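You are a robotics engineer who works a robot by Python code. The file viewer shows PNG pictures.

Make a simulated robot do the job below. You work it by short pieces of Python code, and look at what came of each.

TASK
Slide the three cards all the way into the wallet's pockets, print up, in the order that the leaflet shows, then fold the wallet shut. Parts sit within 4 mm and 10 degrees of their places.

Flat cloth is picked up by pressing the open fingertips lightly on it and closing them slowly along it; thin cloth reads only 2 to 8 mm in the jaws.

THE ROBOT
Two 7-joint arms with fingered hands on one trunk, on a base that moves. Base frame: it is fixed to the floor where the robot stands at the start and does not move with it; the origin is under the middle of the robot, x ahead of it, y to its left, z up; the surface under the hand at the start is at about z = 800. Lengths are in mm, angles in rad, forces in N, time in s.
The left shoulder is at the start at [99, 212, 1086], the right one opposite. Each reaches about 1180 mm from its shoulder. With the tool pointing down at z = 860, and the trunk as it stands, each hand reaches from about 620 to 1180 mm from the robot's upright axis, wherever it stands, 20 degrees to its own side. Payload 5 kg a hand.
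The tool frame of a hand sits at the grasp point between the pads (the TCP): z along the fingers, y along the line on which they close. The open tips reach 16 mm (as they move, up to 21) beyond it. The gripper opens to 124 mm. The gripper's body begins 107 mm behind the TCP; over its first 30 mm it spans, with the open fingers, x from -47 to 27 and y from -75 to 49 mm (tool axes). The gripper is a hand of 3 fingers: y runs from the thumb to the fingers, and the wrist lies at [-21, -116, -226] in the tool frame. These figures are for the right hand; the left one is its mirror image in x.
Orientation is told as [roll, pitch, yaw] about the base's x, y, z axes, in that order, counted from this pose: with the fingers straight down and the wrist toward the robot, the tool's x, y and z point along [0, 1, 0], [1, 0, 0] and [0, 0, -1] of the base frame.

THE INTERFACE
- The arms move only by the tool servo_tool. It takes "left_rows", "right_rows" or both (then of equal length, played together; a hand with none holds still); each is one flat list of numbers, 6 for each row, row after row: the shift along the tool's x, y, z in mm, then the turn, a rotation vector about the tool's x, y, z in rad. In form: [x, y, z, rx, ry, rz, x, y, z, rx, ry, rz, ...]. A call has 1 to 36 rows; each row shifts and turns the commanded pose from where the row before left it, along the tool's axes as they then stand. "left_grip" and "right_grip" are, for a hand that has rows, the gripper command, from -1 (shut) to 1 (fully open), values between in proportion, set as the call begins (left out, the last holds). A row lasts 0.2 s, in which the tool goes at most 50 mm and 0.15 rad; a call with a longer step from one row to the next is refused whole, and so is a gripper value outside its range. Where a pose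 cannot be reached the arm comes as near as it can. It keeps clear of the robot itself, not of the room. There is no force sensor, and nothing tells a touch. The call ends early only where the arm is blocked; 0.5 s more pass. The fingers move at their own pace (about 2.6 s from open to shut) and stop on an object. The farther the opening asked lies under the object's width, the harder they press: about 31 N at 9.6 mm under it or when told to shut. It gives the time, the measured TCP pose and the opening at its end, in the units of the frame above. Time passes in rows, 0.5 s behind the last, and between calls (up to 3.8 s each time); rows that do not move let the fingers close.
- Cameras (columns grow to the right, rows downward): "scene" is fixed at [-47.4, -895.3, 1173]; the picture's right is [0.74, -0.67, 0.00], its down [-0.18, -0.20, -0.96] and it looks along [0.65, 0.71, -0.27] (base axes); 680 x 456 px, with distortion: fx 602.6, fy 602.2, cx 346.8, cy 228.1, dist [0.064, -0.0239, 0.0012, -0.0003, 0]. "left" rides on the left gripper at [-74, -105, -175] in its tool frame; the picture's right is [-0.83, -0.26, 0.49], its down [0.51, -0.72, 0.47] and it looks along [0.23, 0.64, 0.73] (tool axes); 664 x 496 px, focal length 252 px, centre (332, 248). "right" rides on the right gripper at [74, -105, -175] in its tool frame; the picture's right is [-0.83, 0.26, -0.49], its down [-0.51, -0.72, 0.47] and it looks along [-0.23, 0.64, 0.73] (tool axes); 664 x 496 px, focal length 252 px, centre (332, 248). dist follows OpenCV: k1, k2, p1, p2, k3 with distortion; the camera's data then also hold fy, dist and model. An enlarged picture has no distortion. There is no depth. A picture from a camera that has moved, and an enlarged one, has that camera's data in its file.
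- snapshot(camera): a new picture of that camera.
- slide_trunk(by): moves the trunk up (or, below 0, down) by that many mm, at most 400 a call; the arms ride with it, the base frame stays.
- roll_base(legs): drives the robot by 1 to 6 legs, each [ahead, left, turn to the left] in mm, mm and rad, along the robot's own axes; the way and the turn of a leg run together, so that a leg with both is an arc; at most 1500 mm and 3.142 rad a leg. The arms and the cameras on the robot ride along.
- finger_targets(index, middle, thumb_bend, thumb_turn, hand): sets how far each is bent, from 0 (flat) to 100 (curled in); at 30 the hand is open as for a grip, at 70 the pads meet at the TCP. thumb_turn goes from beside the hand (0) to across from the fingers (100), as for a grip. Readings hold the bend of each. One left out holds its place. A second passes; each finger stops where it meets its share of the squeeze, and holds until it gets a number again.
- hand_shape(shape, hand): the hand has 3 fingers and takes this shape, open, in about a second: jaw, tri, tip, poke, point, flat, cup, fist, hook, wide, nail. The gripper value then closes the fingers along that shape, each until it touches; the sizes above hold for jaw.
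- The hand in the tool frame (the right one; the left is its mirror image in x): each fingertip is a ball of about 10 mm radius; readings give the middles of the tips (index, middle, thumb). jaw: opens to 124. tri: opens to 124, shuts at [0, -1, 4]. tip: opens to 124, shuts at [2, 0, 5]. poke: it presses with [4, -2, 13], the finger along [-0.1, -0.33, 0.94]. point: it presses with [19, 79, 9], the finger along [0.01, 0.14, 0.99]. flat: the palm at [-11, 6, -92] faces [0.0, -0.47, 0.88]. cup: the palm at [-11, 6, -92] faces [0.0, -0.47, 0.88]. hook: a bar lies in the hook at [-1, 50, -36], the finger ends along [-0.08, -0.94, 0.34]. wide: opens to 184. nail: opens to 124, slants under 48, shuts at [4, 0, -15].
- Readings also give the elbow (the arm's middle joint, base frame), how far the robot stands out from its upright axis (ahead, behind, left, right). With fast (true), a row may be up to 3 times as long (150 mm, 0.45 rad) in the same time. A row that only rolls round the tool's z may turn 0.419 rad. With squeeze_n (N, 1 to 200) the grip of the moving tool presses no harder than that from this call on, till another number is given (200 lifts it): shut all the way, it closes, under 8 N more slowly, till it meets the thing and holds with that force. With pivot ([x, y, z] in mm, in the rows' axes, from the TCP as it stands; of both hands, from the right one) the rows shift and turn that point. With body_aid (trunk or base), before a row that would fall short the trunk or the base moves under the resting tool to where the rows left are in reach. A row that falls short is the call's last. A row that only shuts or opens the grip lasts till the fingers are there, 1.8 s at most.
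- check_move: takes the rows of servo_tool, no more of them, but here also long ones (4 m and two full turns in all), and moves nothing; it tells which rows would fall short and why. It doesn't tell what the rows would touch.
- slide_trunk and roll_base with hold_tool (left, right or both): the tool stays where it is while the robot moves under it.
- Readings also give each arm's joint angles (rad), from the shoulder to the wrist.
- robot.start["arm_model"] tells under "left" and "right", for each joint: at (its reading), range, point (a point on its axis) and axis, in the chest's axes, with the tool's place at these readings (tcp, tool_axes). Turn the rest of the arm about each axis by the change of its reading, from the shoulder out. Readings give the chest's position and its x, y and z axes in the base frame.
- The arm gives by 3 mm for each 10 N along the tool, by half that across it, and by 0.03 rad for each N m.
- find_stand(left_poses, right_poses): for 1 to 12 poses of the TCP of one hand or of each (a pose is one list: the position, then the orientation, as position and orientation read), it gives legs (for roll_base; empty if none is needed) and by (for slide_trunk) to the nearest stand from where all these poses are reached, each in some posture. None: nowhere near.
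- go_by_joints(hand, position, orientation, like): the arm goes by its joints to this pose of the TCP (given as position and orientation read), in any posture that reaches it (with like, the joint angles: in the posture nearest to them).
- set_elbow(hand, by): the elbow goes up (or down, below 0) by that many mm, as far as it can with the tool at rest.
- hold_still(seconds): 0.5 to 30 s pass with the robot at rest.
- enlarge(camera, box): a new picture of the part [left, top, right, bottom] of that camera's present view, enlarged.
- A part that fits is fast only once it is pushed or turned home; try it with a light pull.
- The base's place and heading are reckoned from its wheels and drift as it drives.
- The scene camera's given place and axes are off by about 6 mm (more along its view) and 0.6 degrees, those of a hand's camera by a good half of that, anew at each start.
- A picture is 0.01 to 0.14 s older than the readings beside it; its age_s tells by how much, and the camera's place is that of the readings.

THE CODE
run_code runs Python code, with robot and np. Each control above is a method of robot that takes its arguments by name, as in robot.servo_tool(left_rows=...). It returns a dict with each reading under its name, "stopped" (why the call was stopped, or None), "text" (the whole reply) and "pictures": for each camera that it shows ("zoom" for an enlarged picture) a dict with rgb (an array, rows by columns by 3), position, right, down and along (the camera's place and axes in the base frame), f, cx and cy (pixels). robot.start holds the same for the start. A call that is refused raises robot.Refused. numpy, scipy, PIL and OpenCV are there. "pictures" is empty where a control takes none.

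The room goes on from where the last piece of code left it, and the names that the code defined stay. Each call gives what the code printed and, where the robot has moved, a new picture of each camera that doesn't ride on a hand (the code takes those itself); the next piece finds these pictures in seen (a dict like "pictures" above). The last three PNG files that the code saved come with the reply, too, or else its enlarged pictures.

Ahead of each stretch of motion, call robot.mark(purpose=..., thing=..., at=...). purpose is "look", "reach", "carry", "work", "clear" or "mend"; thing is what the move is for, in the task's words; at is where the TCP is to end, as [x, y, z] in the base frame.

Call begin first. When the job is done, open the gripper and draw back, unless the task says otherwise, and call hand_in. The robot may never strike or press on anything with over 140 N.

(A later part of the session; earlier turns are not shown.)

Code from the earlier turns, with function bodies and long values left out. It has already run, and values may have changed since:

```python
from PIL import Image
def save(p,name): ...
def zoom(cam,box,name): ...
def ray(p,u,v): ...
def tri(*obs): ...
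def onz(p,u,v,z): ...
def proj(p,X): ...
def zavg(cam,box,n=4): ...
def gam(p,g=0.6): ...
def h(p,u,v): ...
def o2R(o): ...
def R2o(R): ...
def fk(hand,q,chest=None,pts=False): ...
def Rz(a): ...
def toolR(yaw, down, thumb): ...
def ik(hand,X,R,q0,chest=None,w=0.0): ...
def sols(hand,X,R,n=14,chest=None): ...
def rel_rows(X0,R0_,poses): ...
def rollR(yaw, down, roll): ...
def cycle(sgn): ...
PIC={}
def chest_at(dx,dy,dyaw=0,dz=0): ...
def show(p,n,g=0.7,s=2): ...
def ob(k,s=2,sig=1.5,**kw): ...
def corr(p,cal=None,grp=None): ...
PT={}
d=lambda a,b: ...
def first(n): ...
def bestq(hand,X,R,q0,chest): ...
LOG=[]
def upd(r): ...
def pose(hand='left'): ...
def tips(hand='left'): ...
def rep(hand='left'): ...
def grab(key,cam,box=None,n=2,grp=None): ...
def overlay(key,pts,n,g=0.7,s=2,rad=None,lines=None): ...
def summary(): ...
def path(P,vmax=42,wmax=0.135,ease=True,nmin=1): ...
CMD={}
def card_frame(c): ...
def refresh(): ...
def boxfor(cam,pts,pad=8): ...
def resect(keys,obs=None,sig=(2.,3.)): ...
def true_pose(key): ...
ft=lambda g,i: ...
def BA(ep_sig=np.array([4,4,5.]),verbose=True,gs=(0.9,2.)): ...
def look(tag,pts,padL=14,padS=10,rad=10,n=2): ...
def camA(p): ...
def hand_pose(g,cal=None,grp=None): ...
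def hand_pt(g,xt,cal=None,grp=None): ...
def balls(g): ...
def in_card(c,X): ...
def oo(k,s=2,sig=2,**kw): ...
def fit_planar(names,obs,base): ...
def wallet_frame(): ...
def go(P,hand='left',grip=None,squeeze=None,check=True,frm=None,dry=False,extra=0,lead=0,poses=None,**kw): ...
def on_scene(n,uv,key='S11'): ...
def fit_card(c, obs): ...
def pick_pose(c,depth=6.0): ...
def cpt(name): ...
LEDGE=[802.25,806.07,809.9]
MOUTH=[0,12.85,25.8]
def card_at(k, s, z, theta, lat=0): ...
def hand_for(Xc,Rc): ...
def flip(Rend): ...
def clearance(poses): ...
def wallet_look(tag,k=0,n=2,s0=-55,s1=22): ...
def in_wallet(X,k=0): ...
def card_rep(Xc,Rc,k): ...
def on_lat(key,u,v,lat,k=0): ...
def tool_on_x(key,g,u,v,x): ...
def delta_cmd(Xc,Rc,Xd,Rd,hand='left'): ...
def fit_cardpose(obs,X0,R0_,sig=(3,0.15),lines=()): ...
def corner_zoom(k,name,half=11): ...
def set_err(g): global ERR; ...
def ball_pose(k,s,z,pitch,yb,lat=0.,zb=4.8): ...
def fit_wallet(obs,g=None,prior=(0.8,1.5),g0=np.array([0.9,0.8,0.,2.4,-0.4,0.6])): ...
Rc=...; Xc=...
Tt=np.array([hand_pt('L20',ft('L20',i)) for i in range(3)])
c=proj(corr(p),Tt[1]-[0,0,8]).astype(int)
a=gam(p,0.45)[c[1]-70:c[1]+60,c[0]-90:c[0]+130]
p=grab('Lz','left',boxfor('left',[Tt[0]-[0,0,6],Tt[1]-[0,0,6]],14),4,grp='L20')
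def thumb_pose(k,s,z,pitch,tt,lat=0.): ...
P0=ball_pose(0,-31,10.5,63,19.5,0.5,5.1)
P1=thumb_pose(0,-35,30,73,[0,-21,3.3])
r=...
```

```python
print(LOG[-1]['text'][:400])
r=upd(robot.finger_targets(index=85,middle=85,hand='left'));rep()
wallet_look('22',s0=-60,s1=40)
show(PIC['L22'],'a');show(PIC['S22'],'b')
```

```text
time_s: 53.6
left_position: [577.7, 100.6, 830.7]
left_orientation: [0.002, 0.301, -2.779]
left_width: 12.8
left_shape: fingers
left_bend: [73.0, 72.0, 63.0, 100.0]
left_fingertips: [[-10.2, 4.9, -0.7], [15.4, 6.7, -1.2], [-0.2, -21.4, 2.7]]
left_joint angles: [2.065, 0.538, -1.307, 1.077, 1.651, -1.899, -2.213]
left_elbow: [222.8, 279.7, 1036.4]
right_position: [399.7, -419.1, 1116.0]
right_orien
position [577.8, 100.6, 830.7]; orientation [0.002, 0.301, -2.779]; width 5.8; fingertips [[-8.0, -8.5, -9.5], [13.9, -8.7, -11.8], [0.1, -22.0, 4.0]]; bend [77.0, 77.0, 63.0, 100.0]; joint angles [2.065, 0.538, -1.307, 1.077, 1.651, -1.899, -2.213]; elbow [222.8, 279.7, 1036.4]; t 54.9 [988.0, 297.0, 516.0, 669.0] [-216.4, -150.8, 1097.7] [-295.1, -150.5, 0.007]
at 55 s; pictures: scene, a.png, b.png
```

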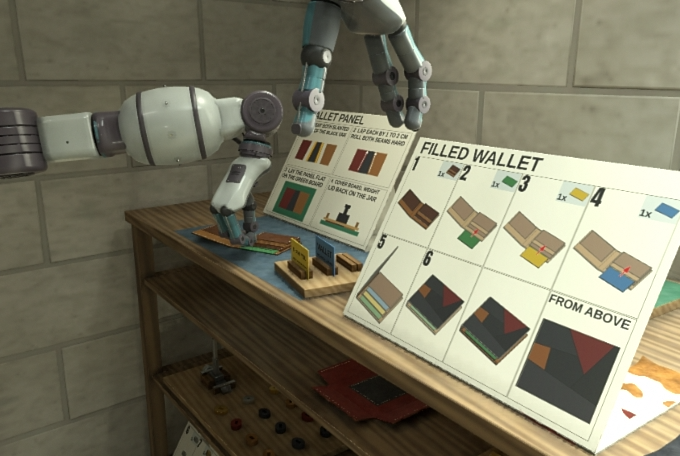

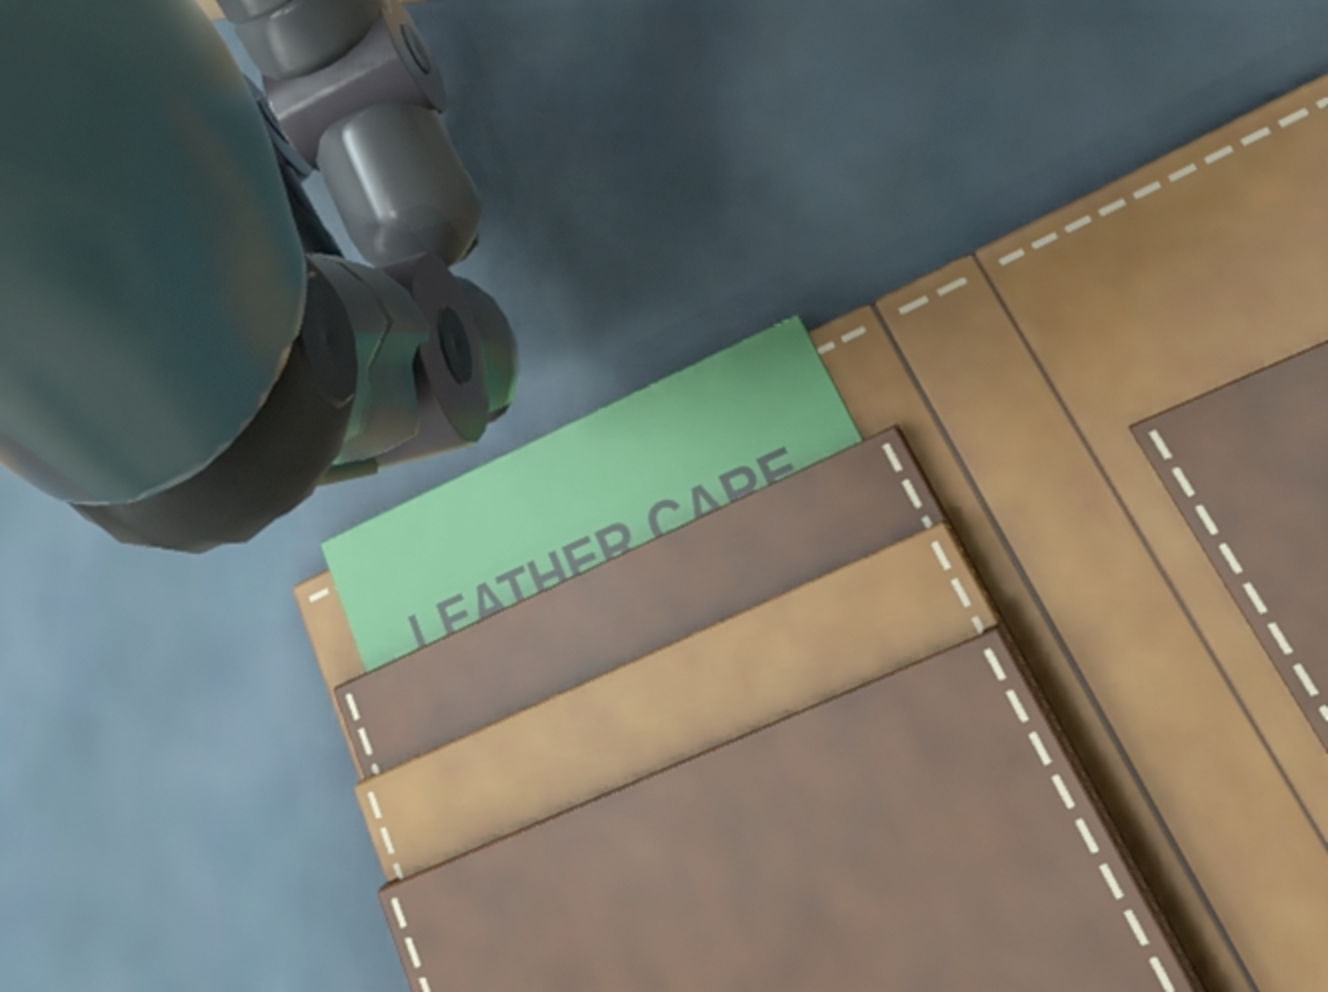

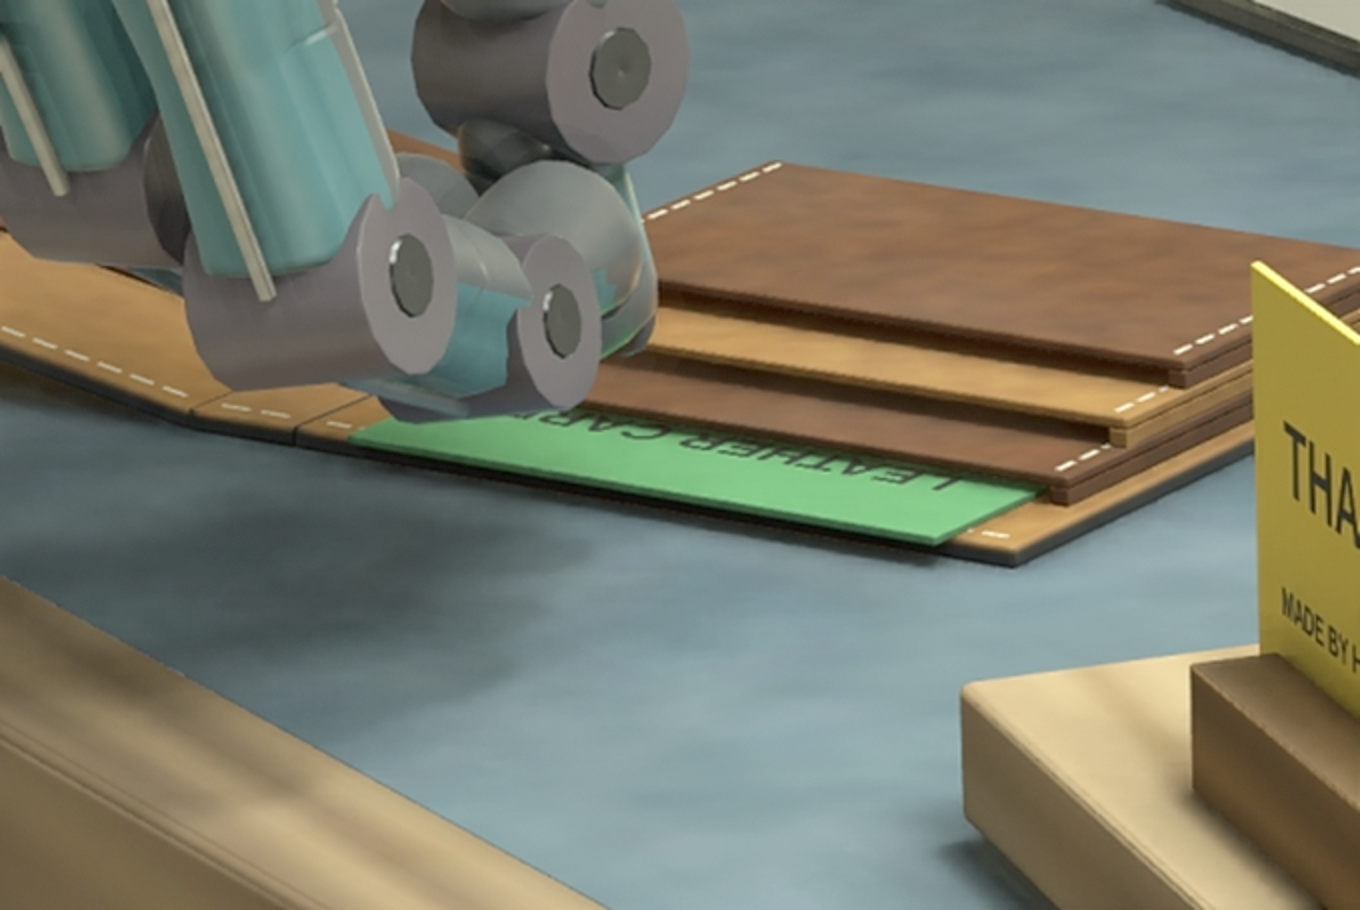

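```python
fit_wallet(oo('L22',l_nL=(898,425),l_nR=(334,688),m_nL=(946,521),m_nR=(356,786),t_nL=(998,625),t_nR=(379,889),b_nL=(872,303),b_nR=(295,586),s_nL=(974,253),cp_nR=(1129,427))+oo('S22',l_nR=(1066,481),b_nR=(1013,553),t_nR=(1186,362),m_nR=(1124,421),t_fL=(781,162),b_nL=(296,431)),'L22')
set_err('L22')
Xc,Rc=fit_cardpose(oo('L22',TRp=(797,316),TLp=(322,543))+oo('S22',sig=2,TLp=(937,538),TRp=(348,435)),*card_at(0,34,0,0),lines=[('L22','TRp','BRp',862,439),('L22','TLp','BLp',367,671)],sig=(3,0.02))
card_rep(Xc,Rc,0);Tt=np.array([hand_pt('L22',ft('L22',i)) for i in range(3)]);print(in_wallet(Tt))
print('mid DIP cap',on_lat('S22',562,320,in_wallet(Tt)[1,1]-10),'PIP cap',on_lat('S22',411,275,in_wallet(Tt)[1,1]-12),'idx DIP bottom',on_lat('S22',425,421,in_wallet(Tt)[0,1]),on_lat('S22',425,421,in_wallet(Tt)[0,1]-6))
p=grab('Sz','scene',boxfor('scene',[Tt[2]-[0,0,4]],12),3,grp='S');overlay('Sz',Tt[2:],'a',rad=10.2,g=0.55)
p=grab('Rz','right',boxfor('right',[Tt[2]-[0,0,4]],25),3,grp='R1');overlay('Rz',Tt[2:],'b',rad=10.2,g=0.55)
```

```text
wallet shift [7.76 3.52 2.59] cam [-0.62  1.36 -1.35  3.98  1.19 -2.04] res 2.4948749670226107
err [1.97 0.38 0.15] [ 2.42 -1.43 -0.27]
card fit res [ 0.18 -1.04 -0.08 -0.   -0.05 -0.1   1.17 -0.1   0.23  0.34]
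corners (s,lat,z): lead left [[34.72 42.13  0.61]] lead right [[ 33.92 -43.17   0.51]] trail [[-19.08  42.63   0.41]] [[-19.88 -42.66   0.31]] theta -0.20662365711079345
[[-50.2    7.94  38.54]
 [-50.61 -13.97  40.74]
 [-33.26  -0.07  29.65]]
mid DIP cap [-65.51 -23.97  37.26] PIP cap [-95.36 -25.97  50.41] idx DIP bottom [-49.7    7.94  16.55] [-57.53   1.94  19.5 ]
at 55 s; pictures: a.png, b.png
```

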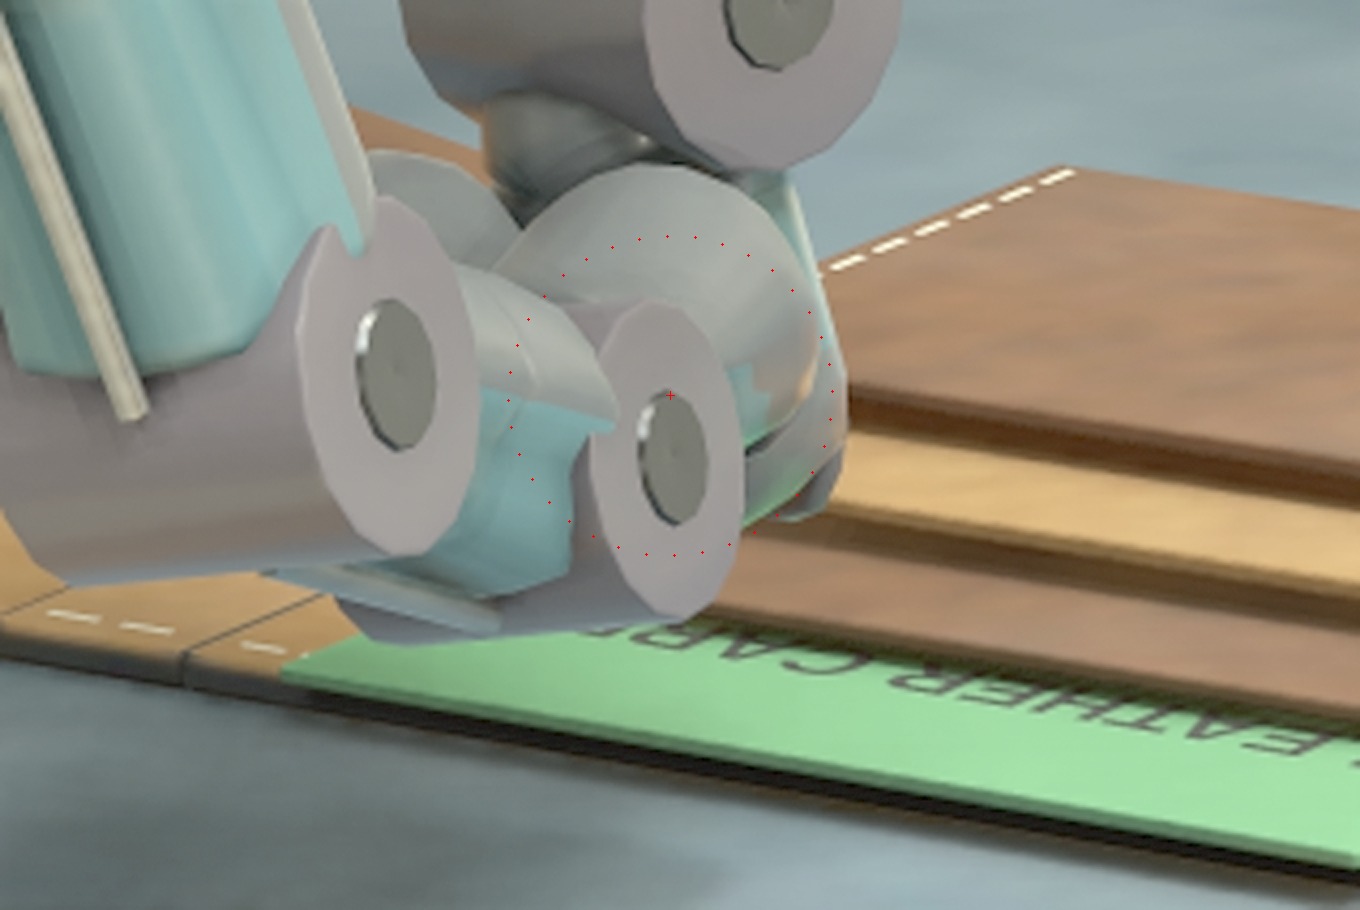

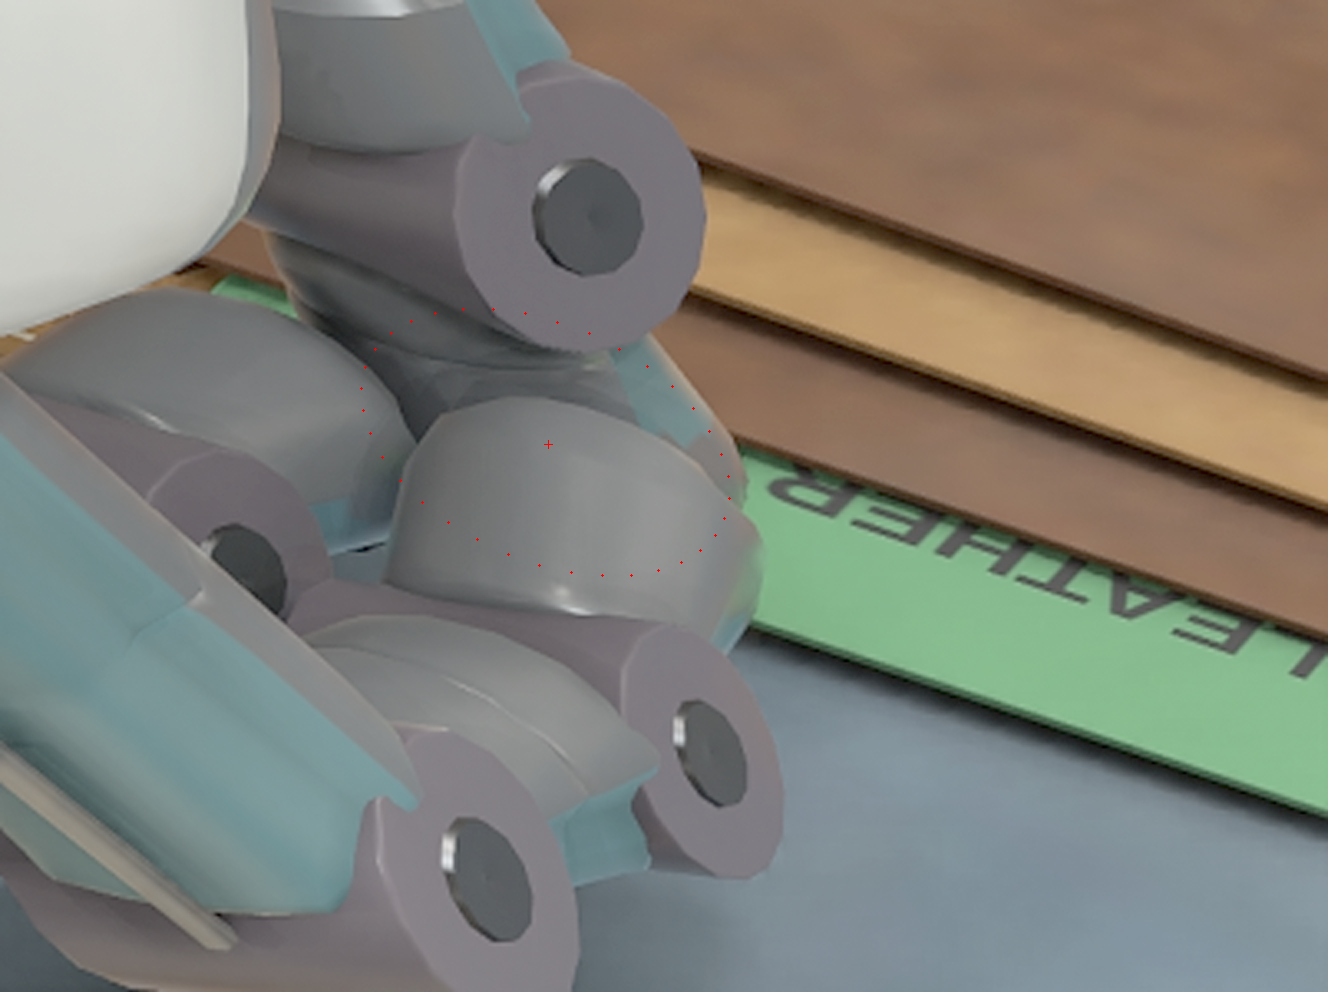

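```python
TT=[0,-21.8,3.5]
Ps=[thumb_pose(0,s,z,73,TT) for s,z in [(-33,24),(-32,15),(-31,10.5),(-29,9.2),(-26,9.1),(-22.5,9.3)]]
robot.mark(purpose='work',thing='the green card (push it home)',at=[float(v) for v in Ps[-1][0]])
r=go(None,poses=Ps)
wallet_look('23',s0=-35,s1=45)
show(PIC['L23'],'a');show(PIC['S23'],'b')
print({n:proj(corr(PIC['S23']),PT[n]).round(1)*2 for n in('l_nR','b_nR','t_nR','t_nL')})
```

```text
6 rows; err [0.35 0.23 0.62] rot mrad [0.61 6.13 2.4 ]
position [588.0, 105.5, 809.0]; orientation [-0.001, 0.289, -2.781]; width 7.2; fingertips [[-7.8, -11.3, -12.2], [13.1, -12.6, -18.6], [-0.1, -23.4, 3.6]]; bend [78.0, 80.0, 62.0, 100.0]; joint angles [2.066, 0.513, -1.339, 1.007, 1.655, -1.88, -2.26]; elbow [230.3, 266.3, 1030.7]; t 56.6 [1001.0, 297.0, 503.0, 669.0] [-213.8, -152.1, 1094.4] [-295.2, -150.5, 0.007]
{'l_nR': array([1016.2,  487.2]), 'b_nR': array([958.2, 564.2]), 't_nR': array([1143.8,  358.4]), 't_nL': array([439.8, 245.4])}
at 57 s; pictures: scene, a.png, b.png
```

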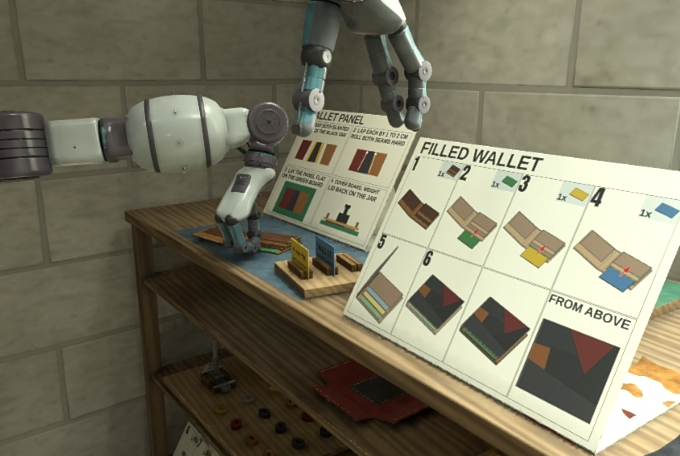

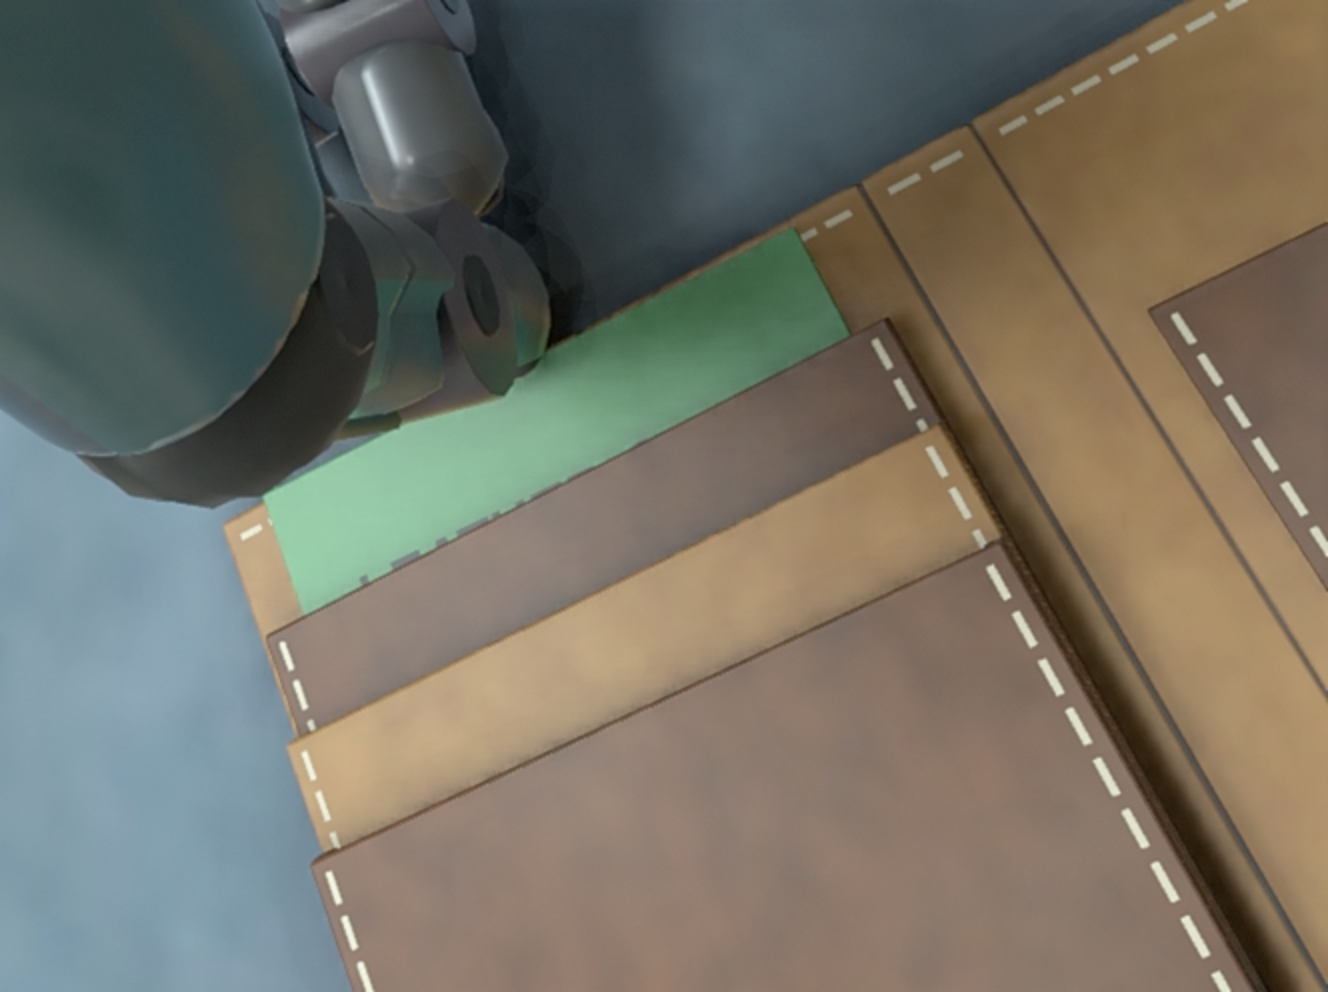

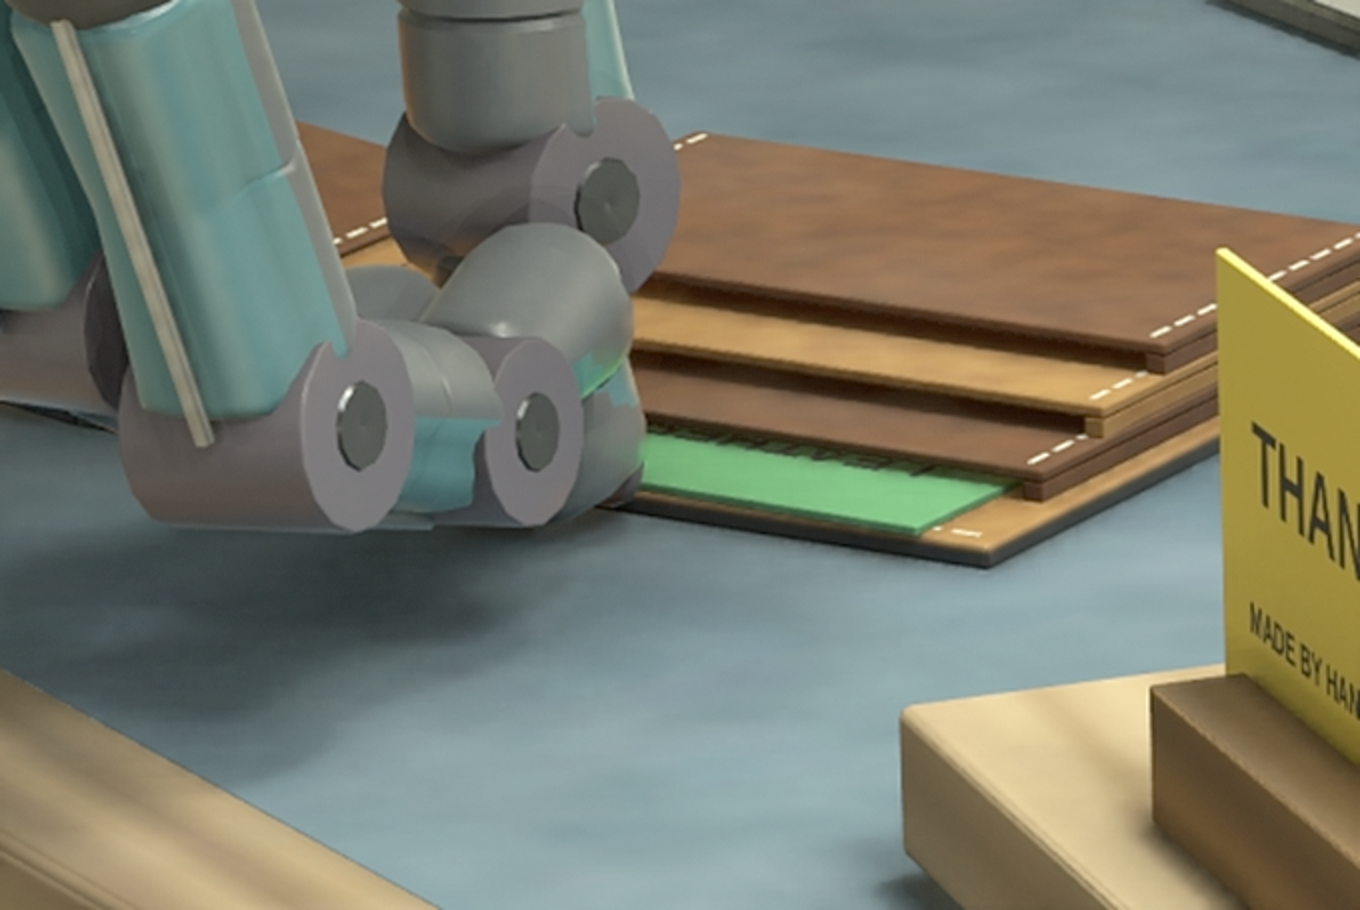

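```python
fit_wallet(oo('L23',l_nL=(888,317),l_nR=(266,635),m_nL=(942,424),m_nR=(287,745),t_nL=(1000,540),t_nR=(311,863),b_nL=(859,184),b_nR=(223,522),s_nL=(971,123),cp_nR=(1149,311))+oo('S23',l_nR=(1041,475),b_nR=(987,554),t_nR=(1164,346),m_nR=(1101,410),t_fL=(707,132)),'L23')
set_err('L23')
Xc,Rc=fit_cardpose(oo('L23',TRp=(795,226),TLp=(263,497))+oo('S23',sig=2,TLp=(917,526)),*card_at(0,38,0,0),lines=[('L23','TRp','BRp',851,334),('L23','TLp','BLp',304,614),('S23','TLp','TRp',645,481)],sig=(3,0.02))
card_rep(Xc,Rc,0);Tt=np.array([hand_pt('L23',ft('L23',i)) for i in range(3)]);print(in_wallet(Tt))
p=grab('Sz','scene',boxfor('scene',[Tt[2]-[0,0,6]],10),5,grp='S');overlay('Sz',Tt[2:],'a',rad=10.2,g=0.5)
```

```text
wallet shift [11.51  4.84  3.86] cam [ 0.39  1.09 -1.27  3.65  0.23 -2.32] res 2.641381762204446
err [ 2.1  0.1 -0.8] [4.59 7.53 3.24]
card fit res [-0.19  0.01  0.11 -0.26  0.38 -0.03  0.38 -0.01 -0.06]
corners (s,lat,z): lead left [[38.89 42.16  0.44]] lead right [[ 37.43 -43.13   0.54]] trail [[-14.91  43.07   0.44]] [[-16.36 -42.21   0.54]] theta 0.0014137886742224203
[[-40.81   8.43  20.29]
 [-41.78 -12.49  26.68]
 [-24.86   0.49   8.55]]
at 57 s; pictures: a.png
```

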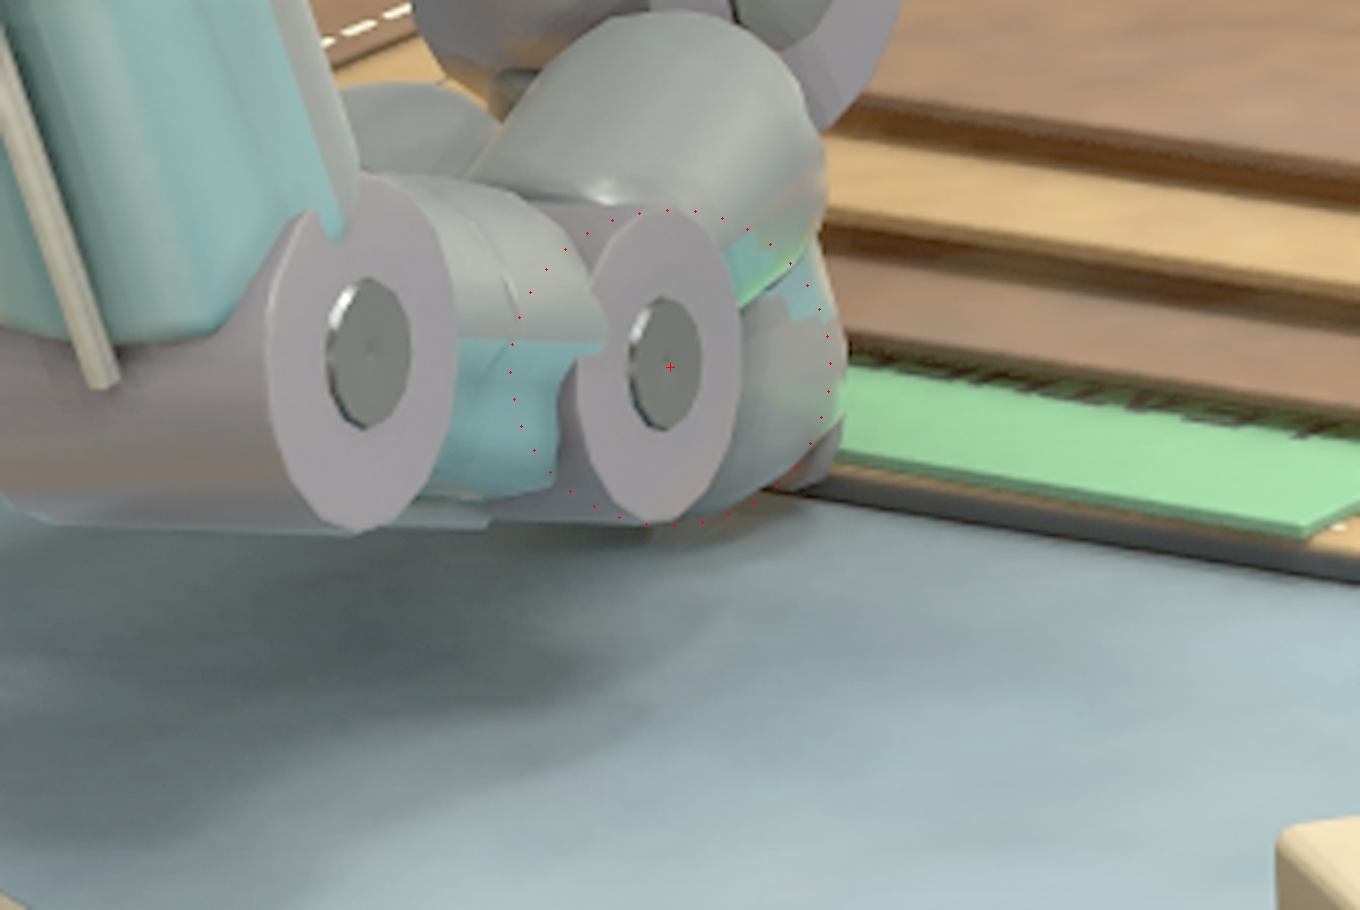

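```python
TT=[-0.1,-23.4,3.6]
Ps=[thumb_pose(0,s,z,73,TT) for s,z in [(-25.8,9.6),(-25,10.2),(-22.5,10.1),(-20,10.1)]]
r=go(None,poses=Ps)
wallet_look('24',s0=-35,s1=45)
show(PIC['L24'],'a');show(PIC['S24'],'b')
print({n:proj(corr(PIC['S24']),PT[n]).round(1)*2 for n in('l_nR','b_nR','t_nR','t_nL')})
```

```text
4 rows; err [ 0.87 -0.91  0.95] rot mrad [-3.14  6.28  0.14]
position [593.4, 105.3, 810.7]; orientation [0.008, 0.295, -2.762]; width 7.7; fingertips [[-7.5, -11.8, -12.8], [13.0, -14.8, -23.9], [-0.1, -23.4, 3.6]]; bend [78.0, 82.0, 62.0, 100.0]; joint angles [2.066, 0.511, -1.332, 0.995, 1.651, -1.871, -2.258]; elbow [231.7, 268.5, 1032.4]; t 57.9 [1003.0, 297.0, 502.0, 669.0] [-213.8, -152.1, 1094.4] [-295.1, -150.5, 0.007]
{'l_nR': array([1024.6,  484. ]), 'b_nR': array([969.8, 560.8]), 't_nR': array([1147.2,  354.4]), 't_nL': array([431.8, 246.4])}
at 58 s; pictures: scene, a.png, b.png
```

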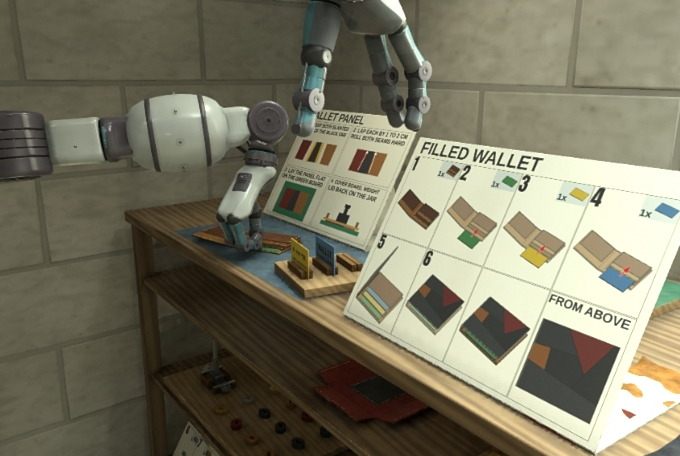

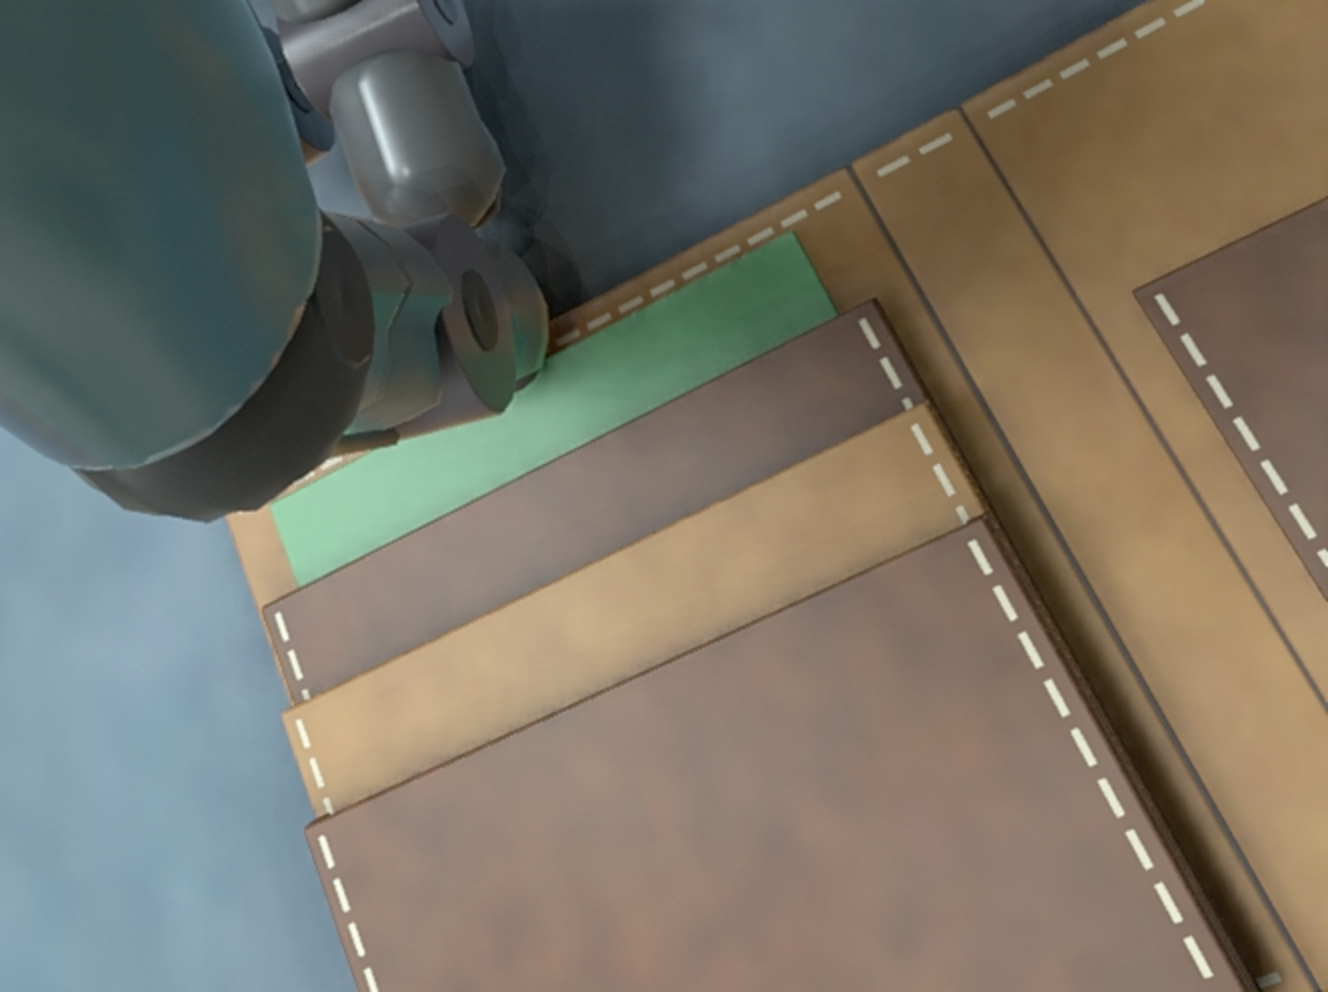

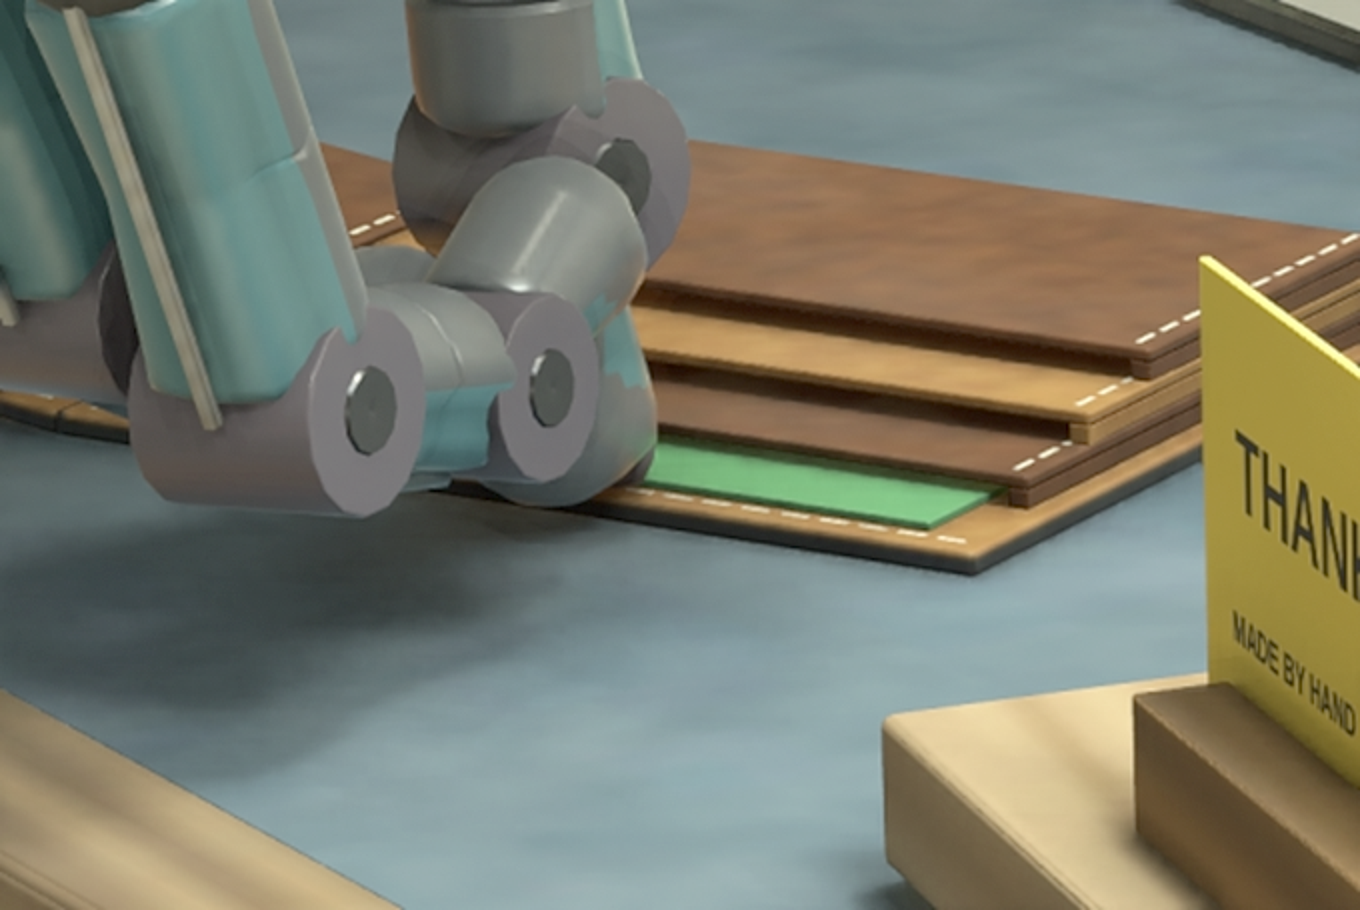

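```python
fit_wallet(oo('L24',l_nL=(877,298),l_nR=(262,607),m_nL=(928,401),m_nR=(282,713),t_nL=(985,515),t_nR=(305,828),b_nL=(848,167),s_nL=(958,108),cp_nR=(1134,292))+oo('S24',l_nR=(1027,483),b_nR=(973,561),t_nR=(1149,353),m_nR=(1087,418)),'L24')
set_err('L24')
Xc,Rc=fit_cardpose(oo('L24',TRp=(792,232),TLp=(270,507))+oo('S24',sig=2,TLp=(929,524)),*card_at(0,43,0,0),lines=[('L24','TRp','BRp',838,315),('L24','TLp','BLp',300,586),('S24','TLp','TRp',650,479)],sig=(3,0.02))
card_rep(Xc,Rc,0);Tt=np.array([hand_pt('L24',ft('L24',i)) for i in range(3)]);print(in_wallet(Tt))
X,R=CMD['left'];o,f,e,wy=wallet_frame()
r=go(None,poses=[(X+1.5*f,R),(X+3*f,R)])
wallet_look('25',s0=-35,s1=45)
show(PIC['L25'],'a');show(PIC['S25'],'b')
print({n:proj(corr(PIC['S25']),PT[n]).round(1)*2 for n in('l_nR','b_nR','t_nR','t_nL')})
```

```text
wallet shift [11.61  4.88  4.36] cam [-0.26  0.84 -0.64  3.48  0.82  0.01] res 1.8903655733734013
err [ 1.86 -0.2  -0.67] [-2.36  4.84  0.65]
card fit res [ 0.41 -0.25  0.07 -0.26  0.41  0.12  0.13 -0.39 -0.1 ]
corners (s,lat,z): lead left [[42.07 42.63  0.72]] lead right [[ 42.07 -42.67   0.16]] trail [[-11.73  42.63   0.93]] [[-11.73 -42.67   0.37]] theta 0.2247405280258763
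[[-36.25   7.63  22.46]
 [-36.85 -12.78  34.1 ]
 [-20.45  -0.05  10.22]]
2 rows; err [-0.2   0.16  0.75] rot mrad [-4.92  5.57  0.55]
position [595.1, 107.5, 810.5]; orientation [0.01, 0.295, -2.761]; width 7.8; fingertips [[-7.5, -11.8, -12.8], [13.2, -15.0, -25.1], [-0.1, -23.4, 3.6]]; bend [79.0, 82.0, 62.0, 100.0]; joint angles [2.068, 0.506, -1.332, 0.983, 1.649, -1.871, -2.265]; elbow [231.2, 267.3, 1036.1]; t 58.5 [1005.0, 297.0, 500.0, 669.0] [-213.8, -152.2, 1094.4] [-295.1, -150.5, 0.007]
{'l_nR': array([1027.2,  483.4]), 'b_nR': array([973.8, 560.4]), 't_nR': array([1148. ,  353.8]), 't_nL': array([428.6, 247.6])}
at 59 s; pictures: scene, a.png, b.png
```

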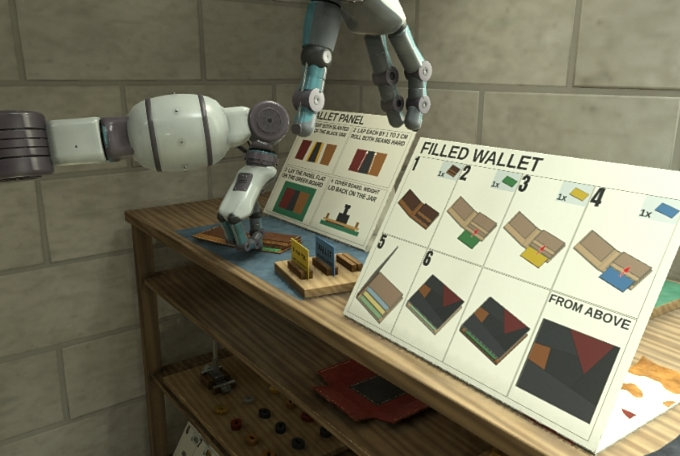

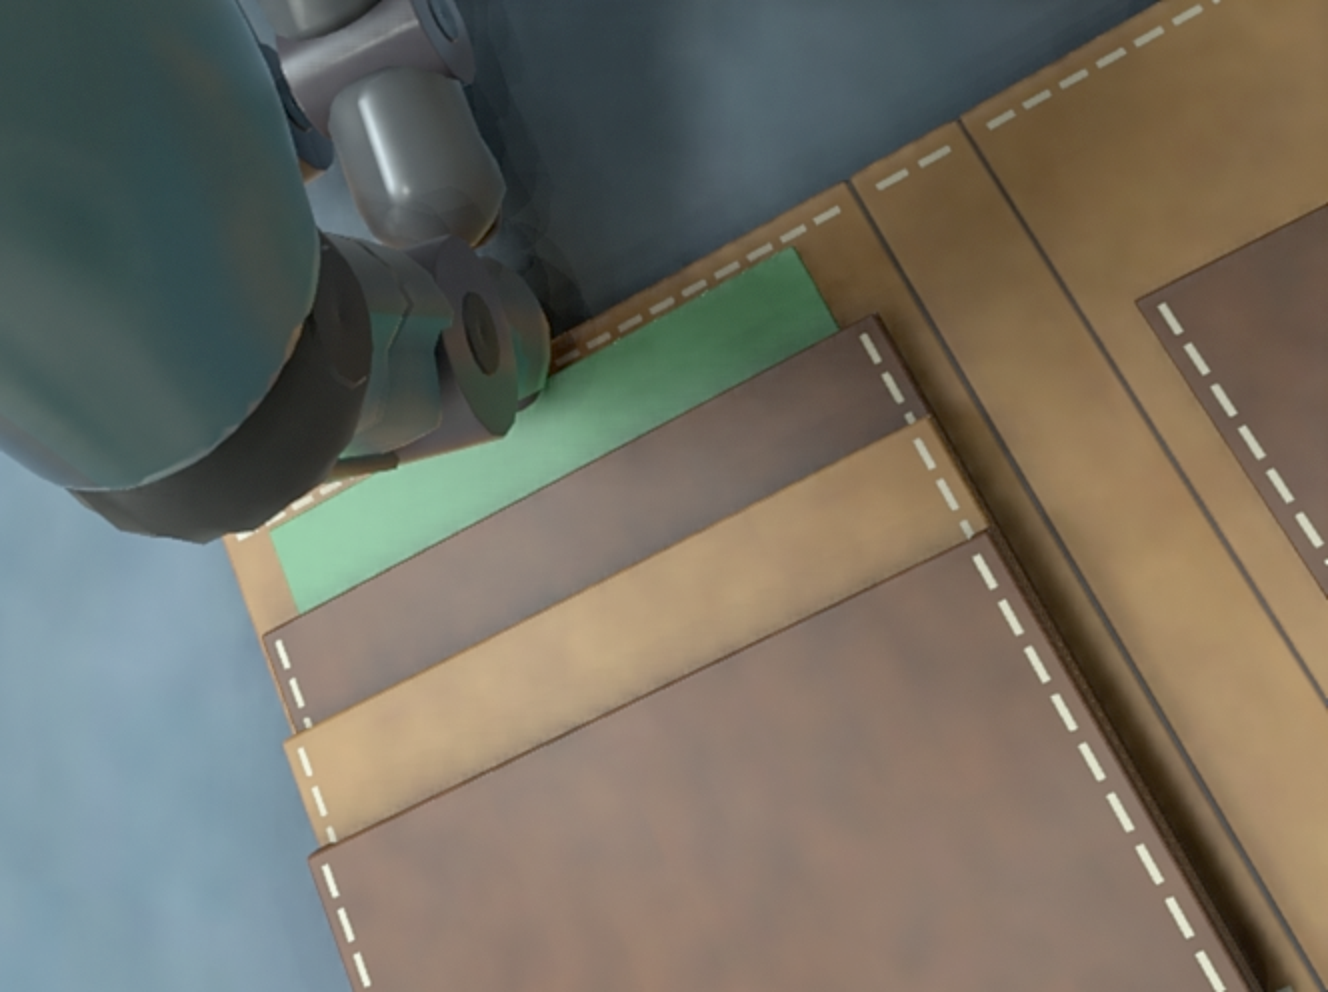

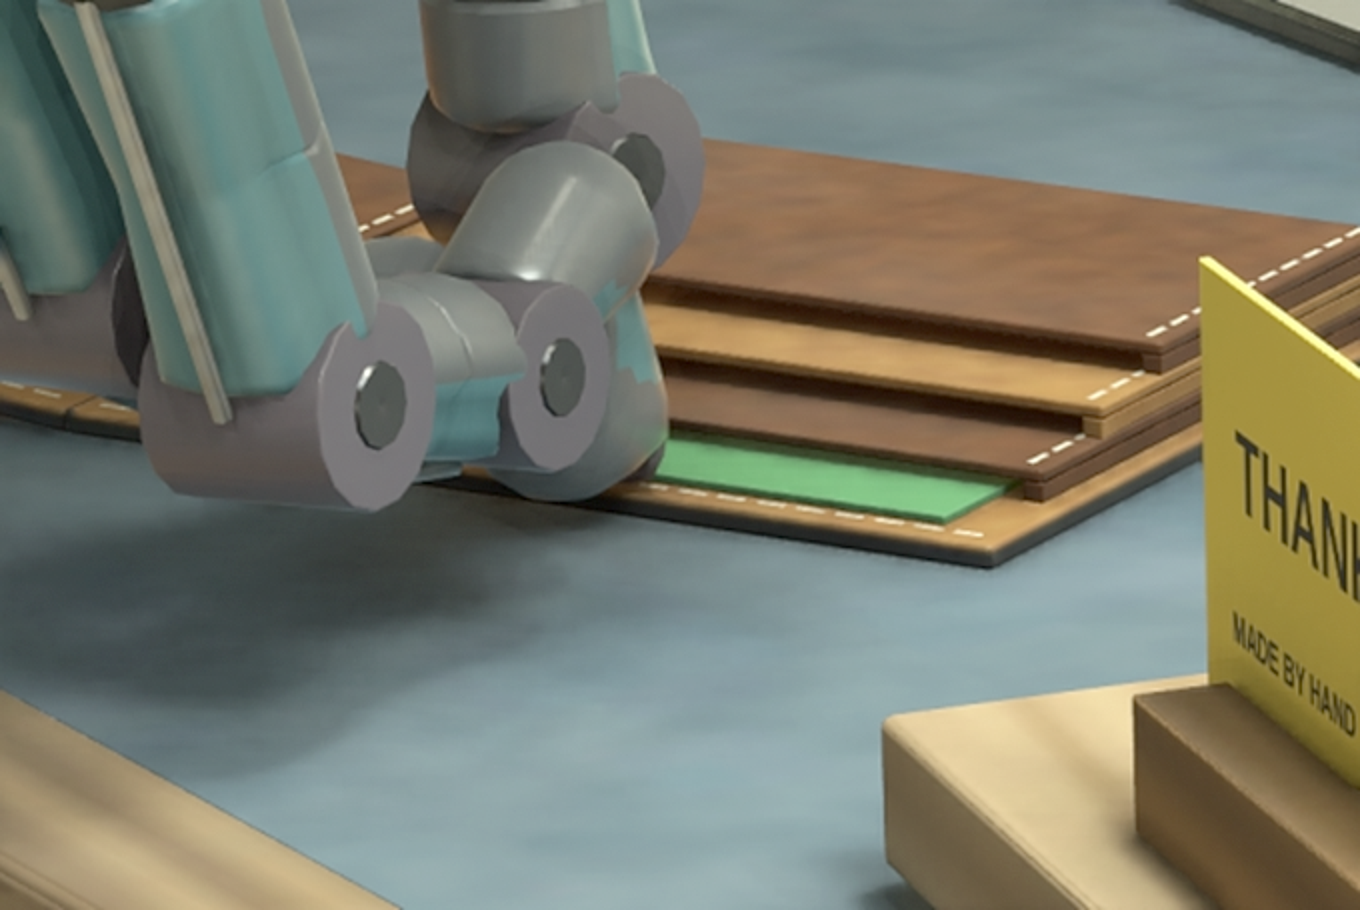

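```python
p=grab('Sz','scene',[350,275,415,330],4,grp='S');show(p,'a',1.0)
p=grab('Sz2','scene',[455,295,535,370],4,grp='S');show(p,'b',0.8)
```

```text
at 59 s; pictures: a.png, b.png
```

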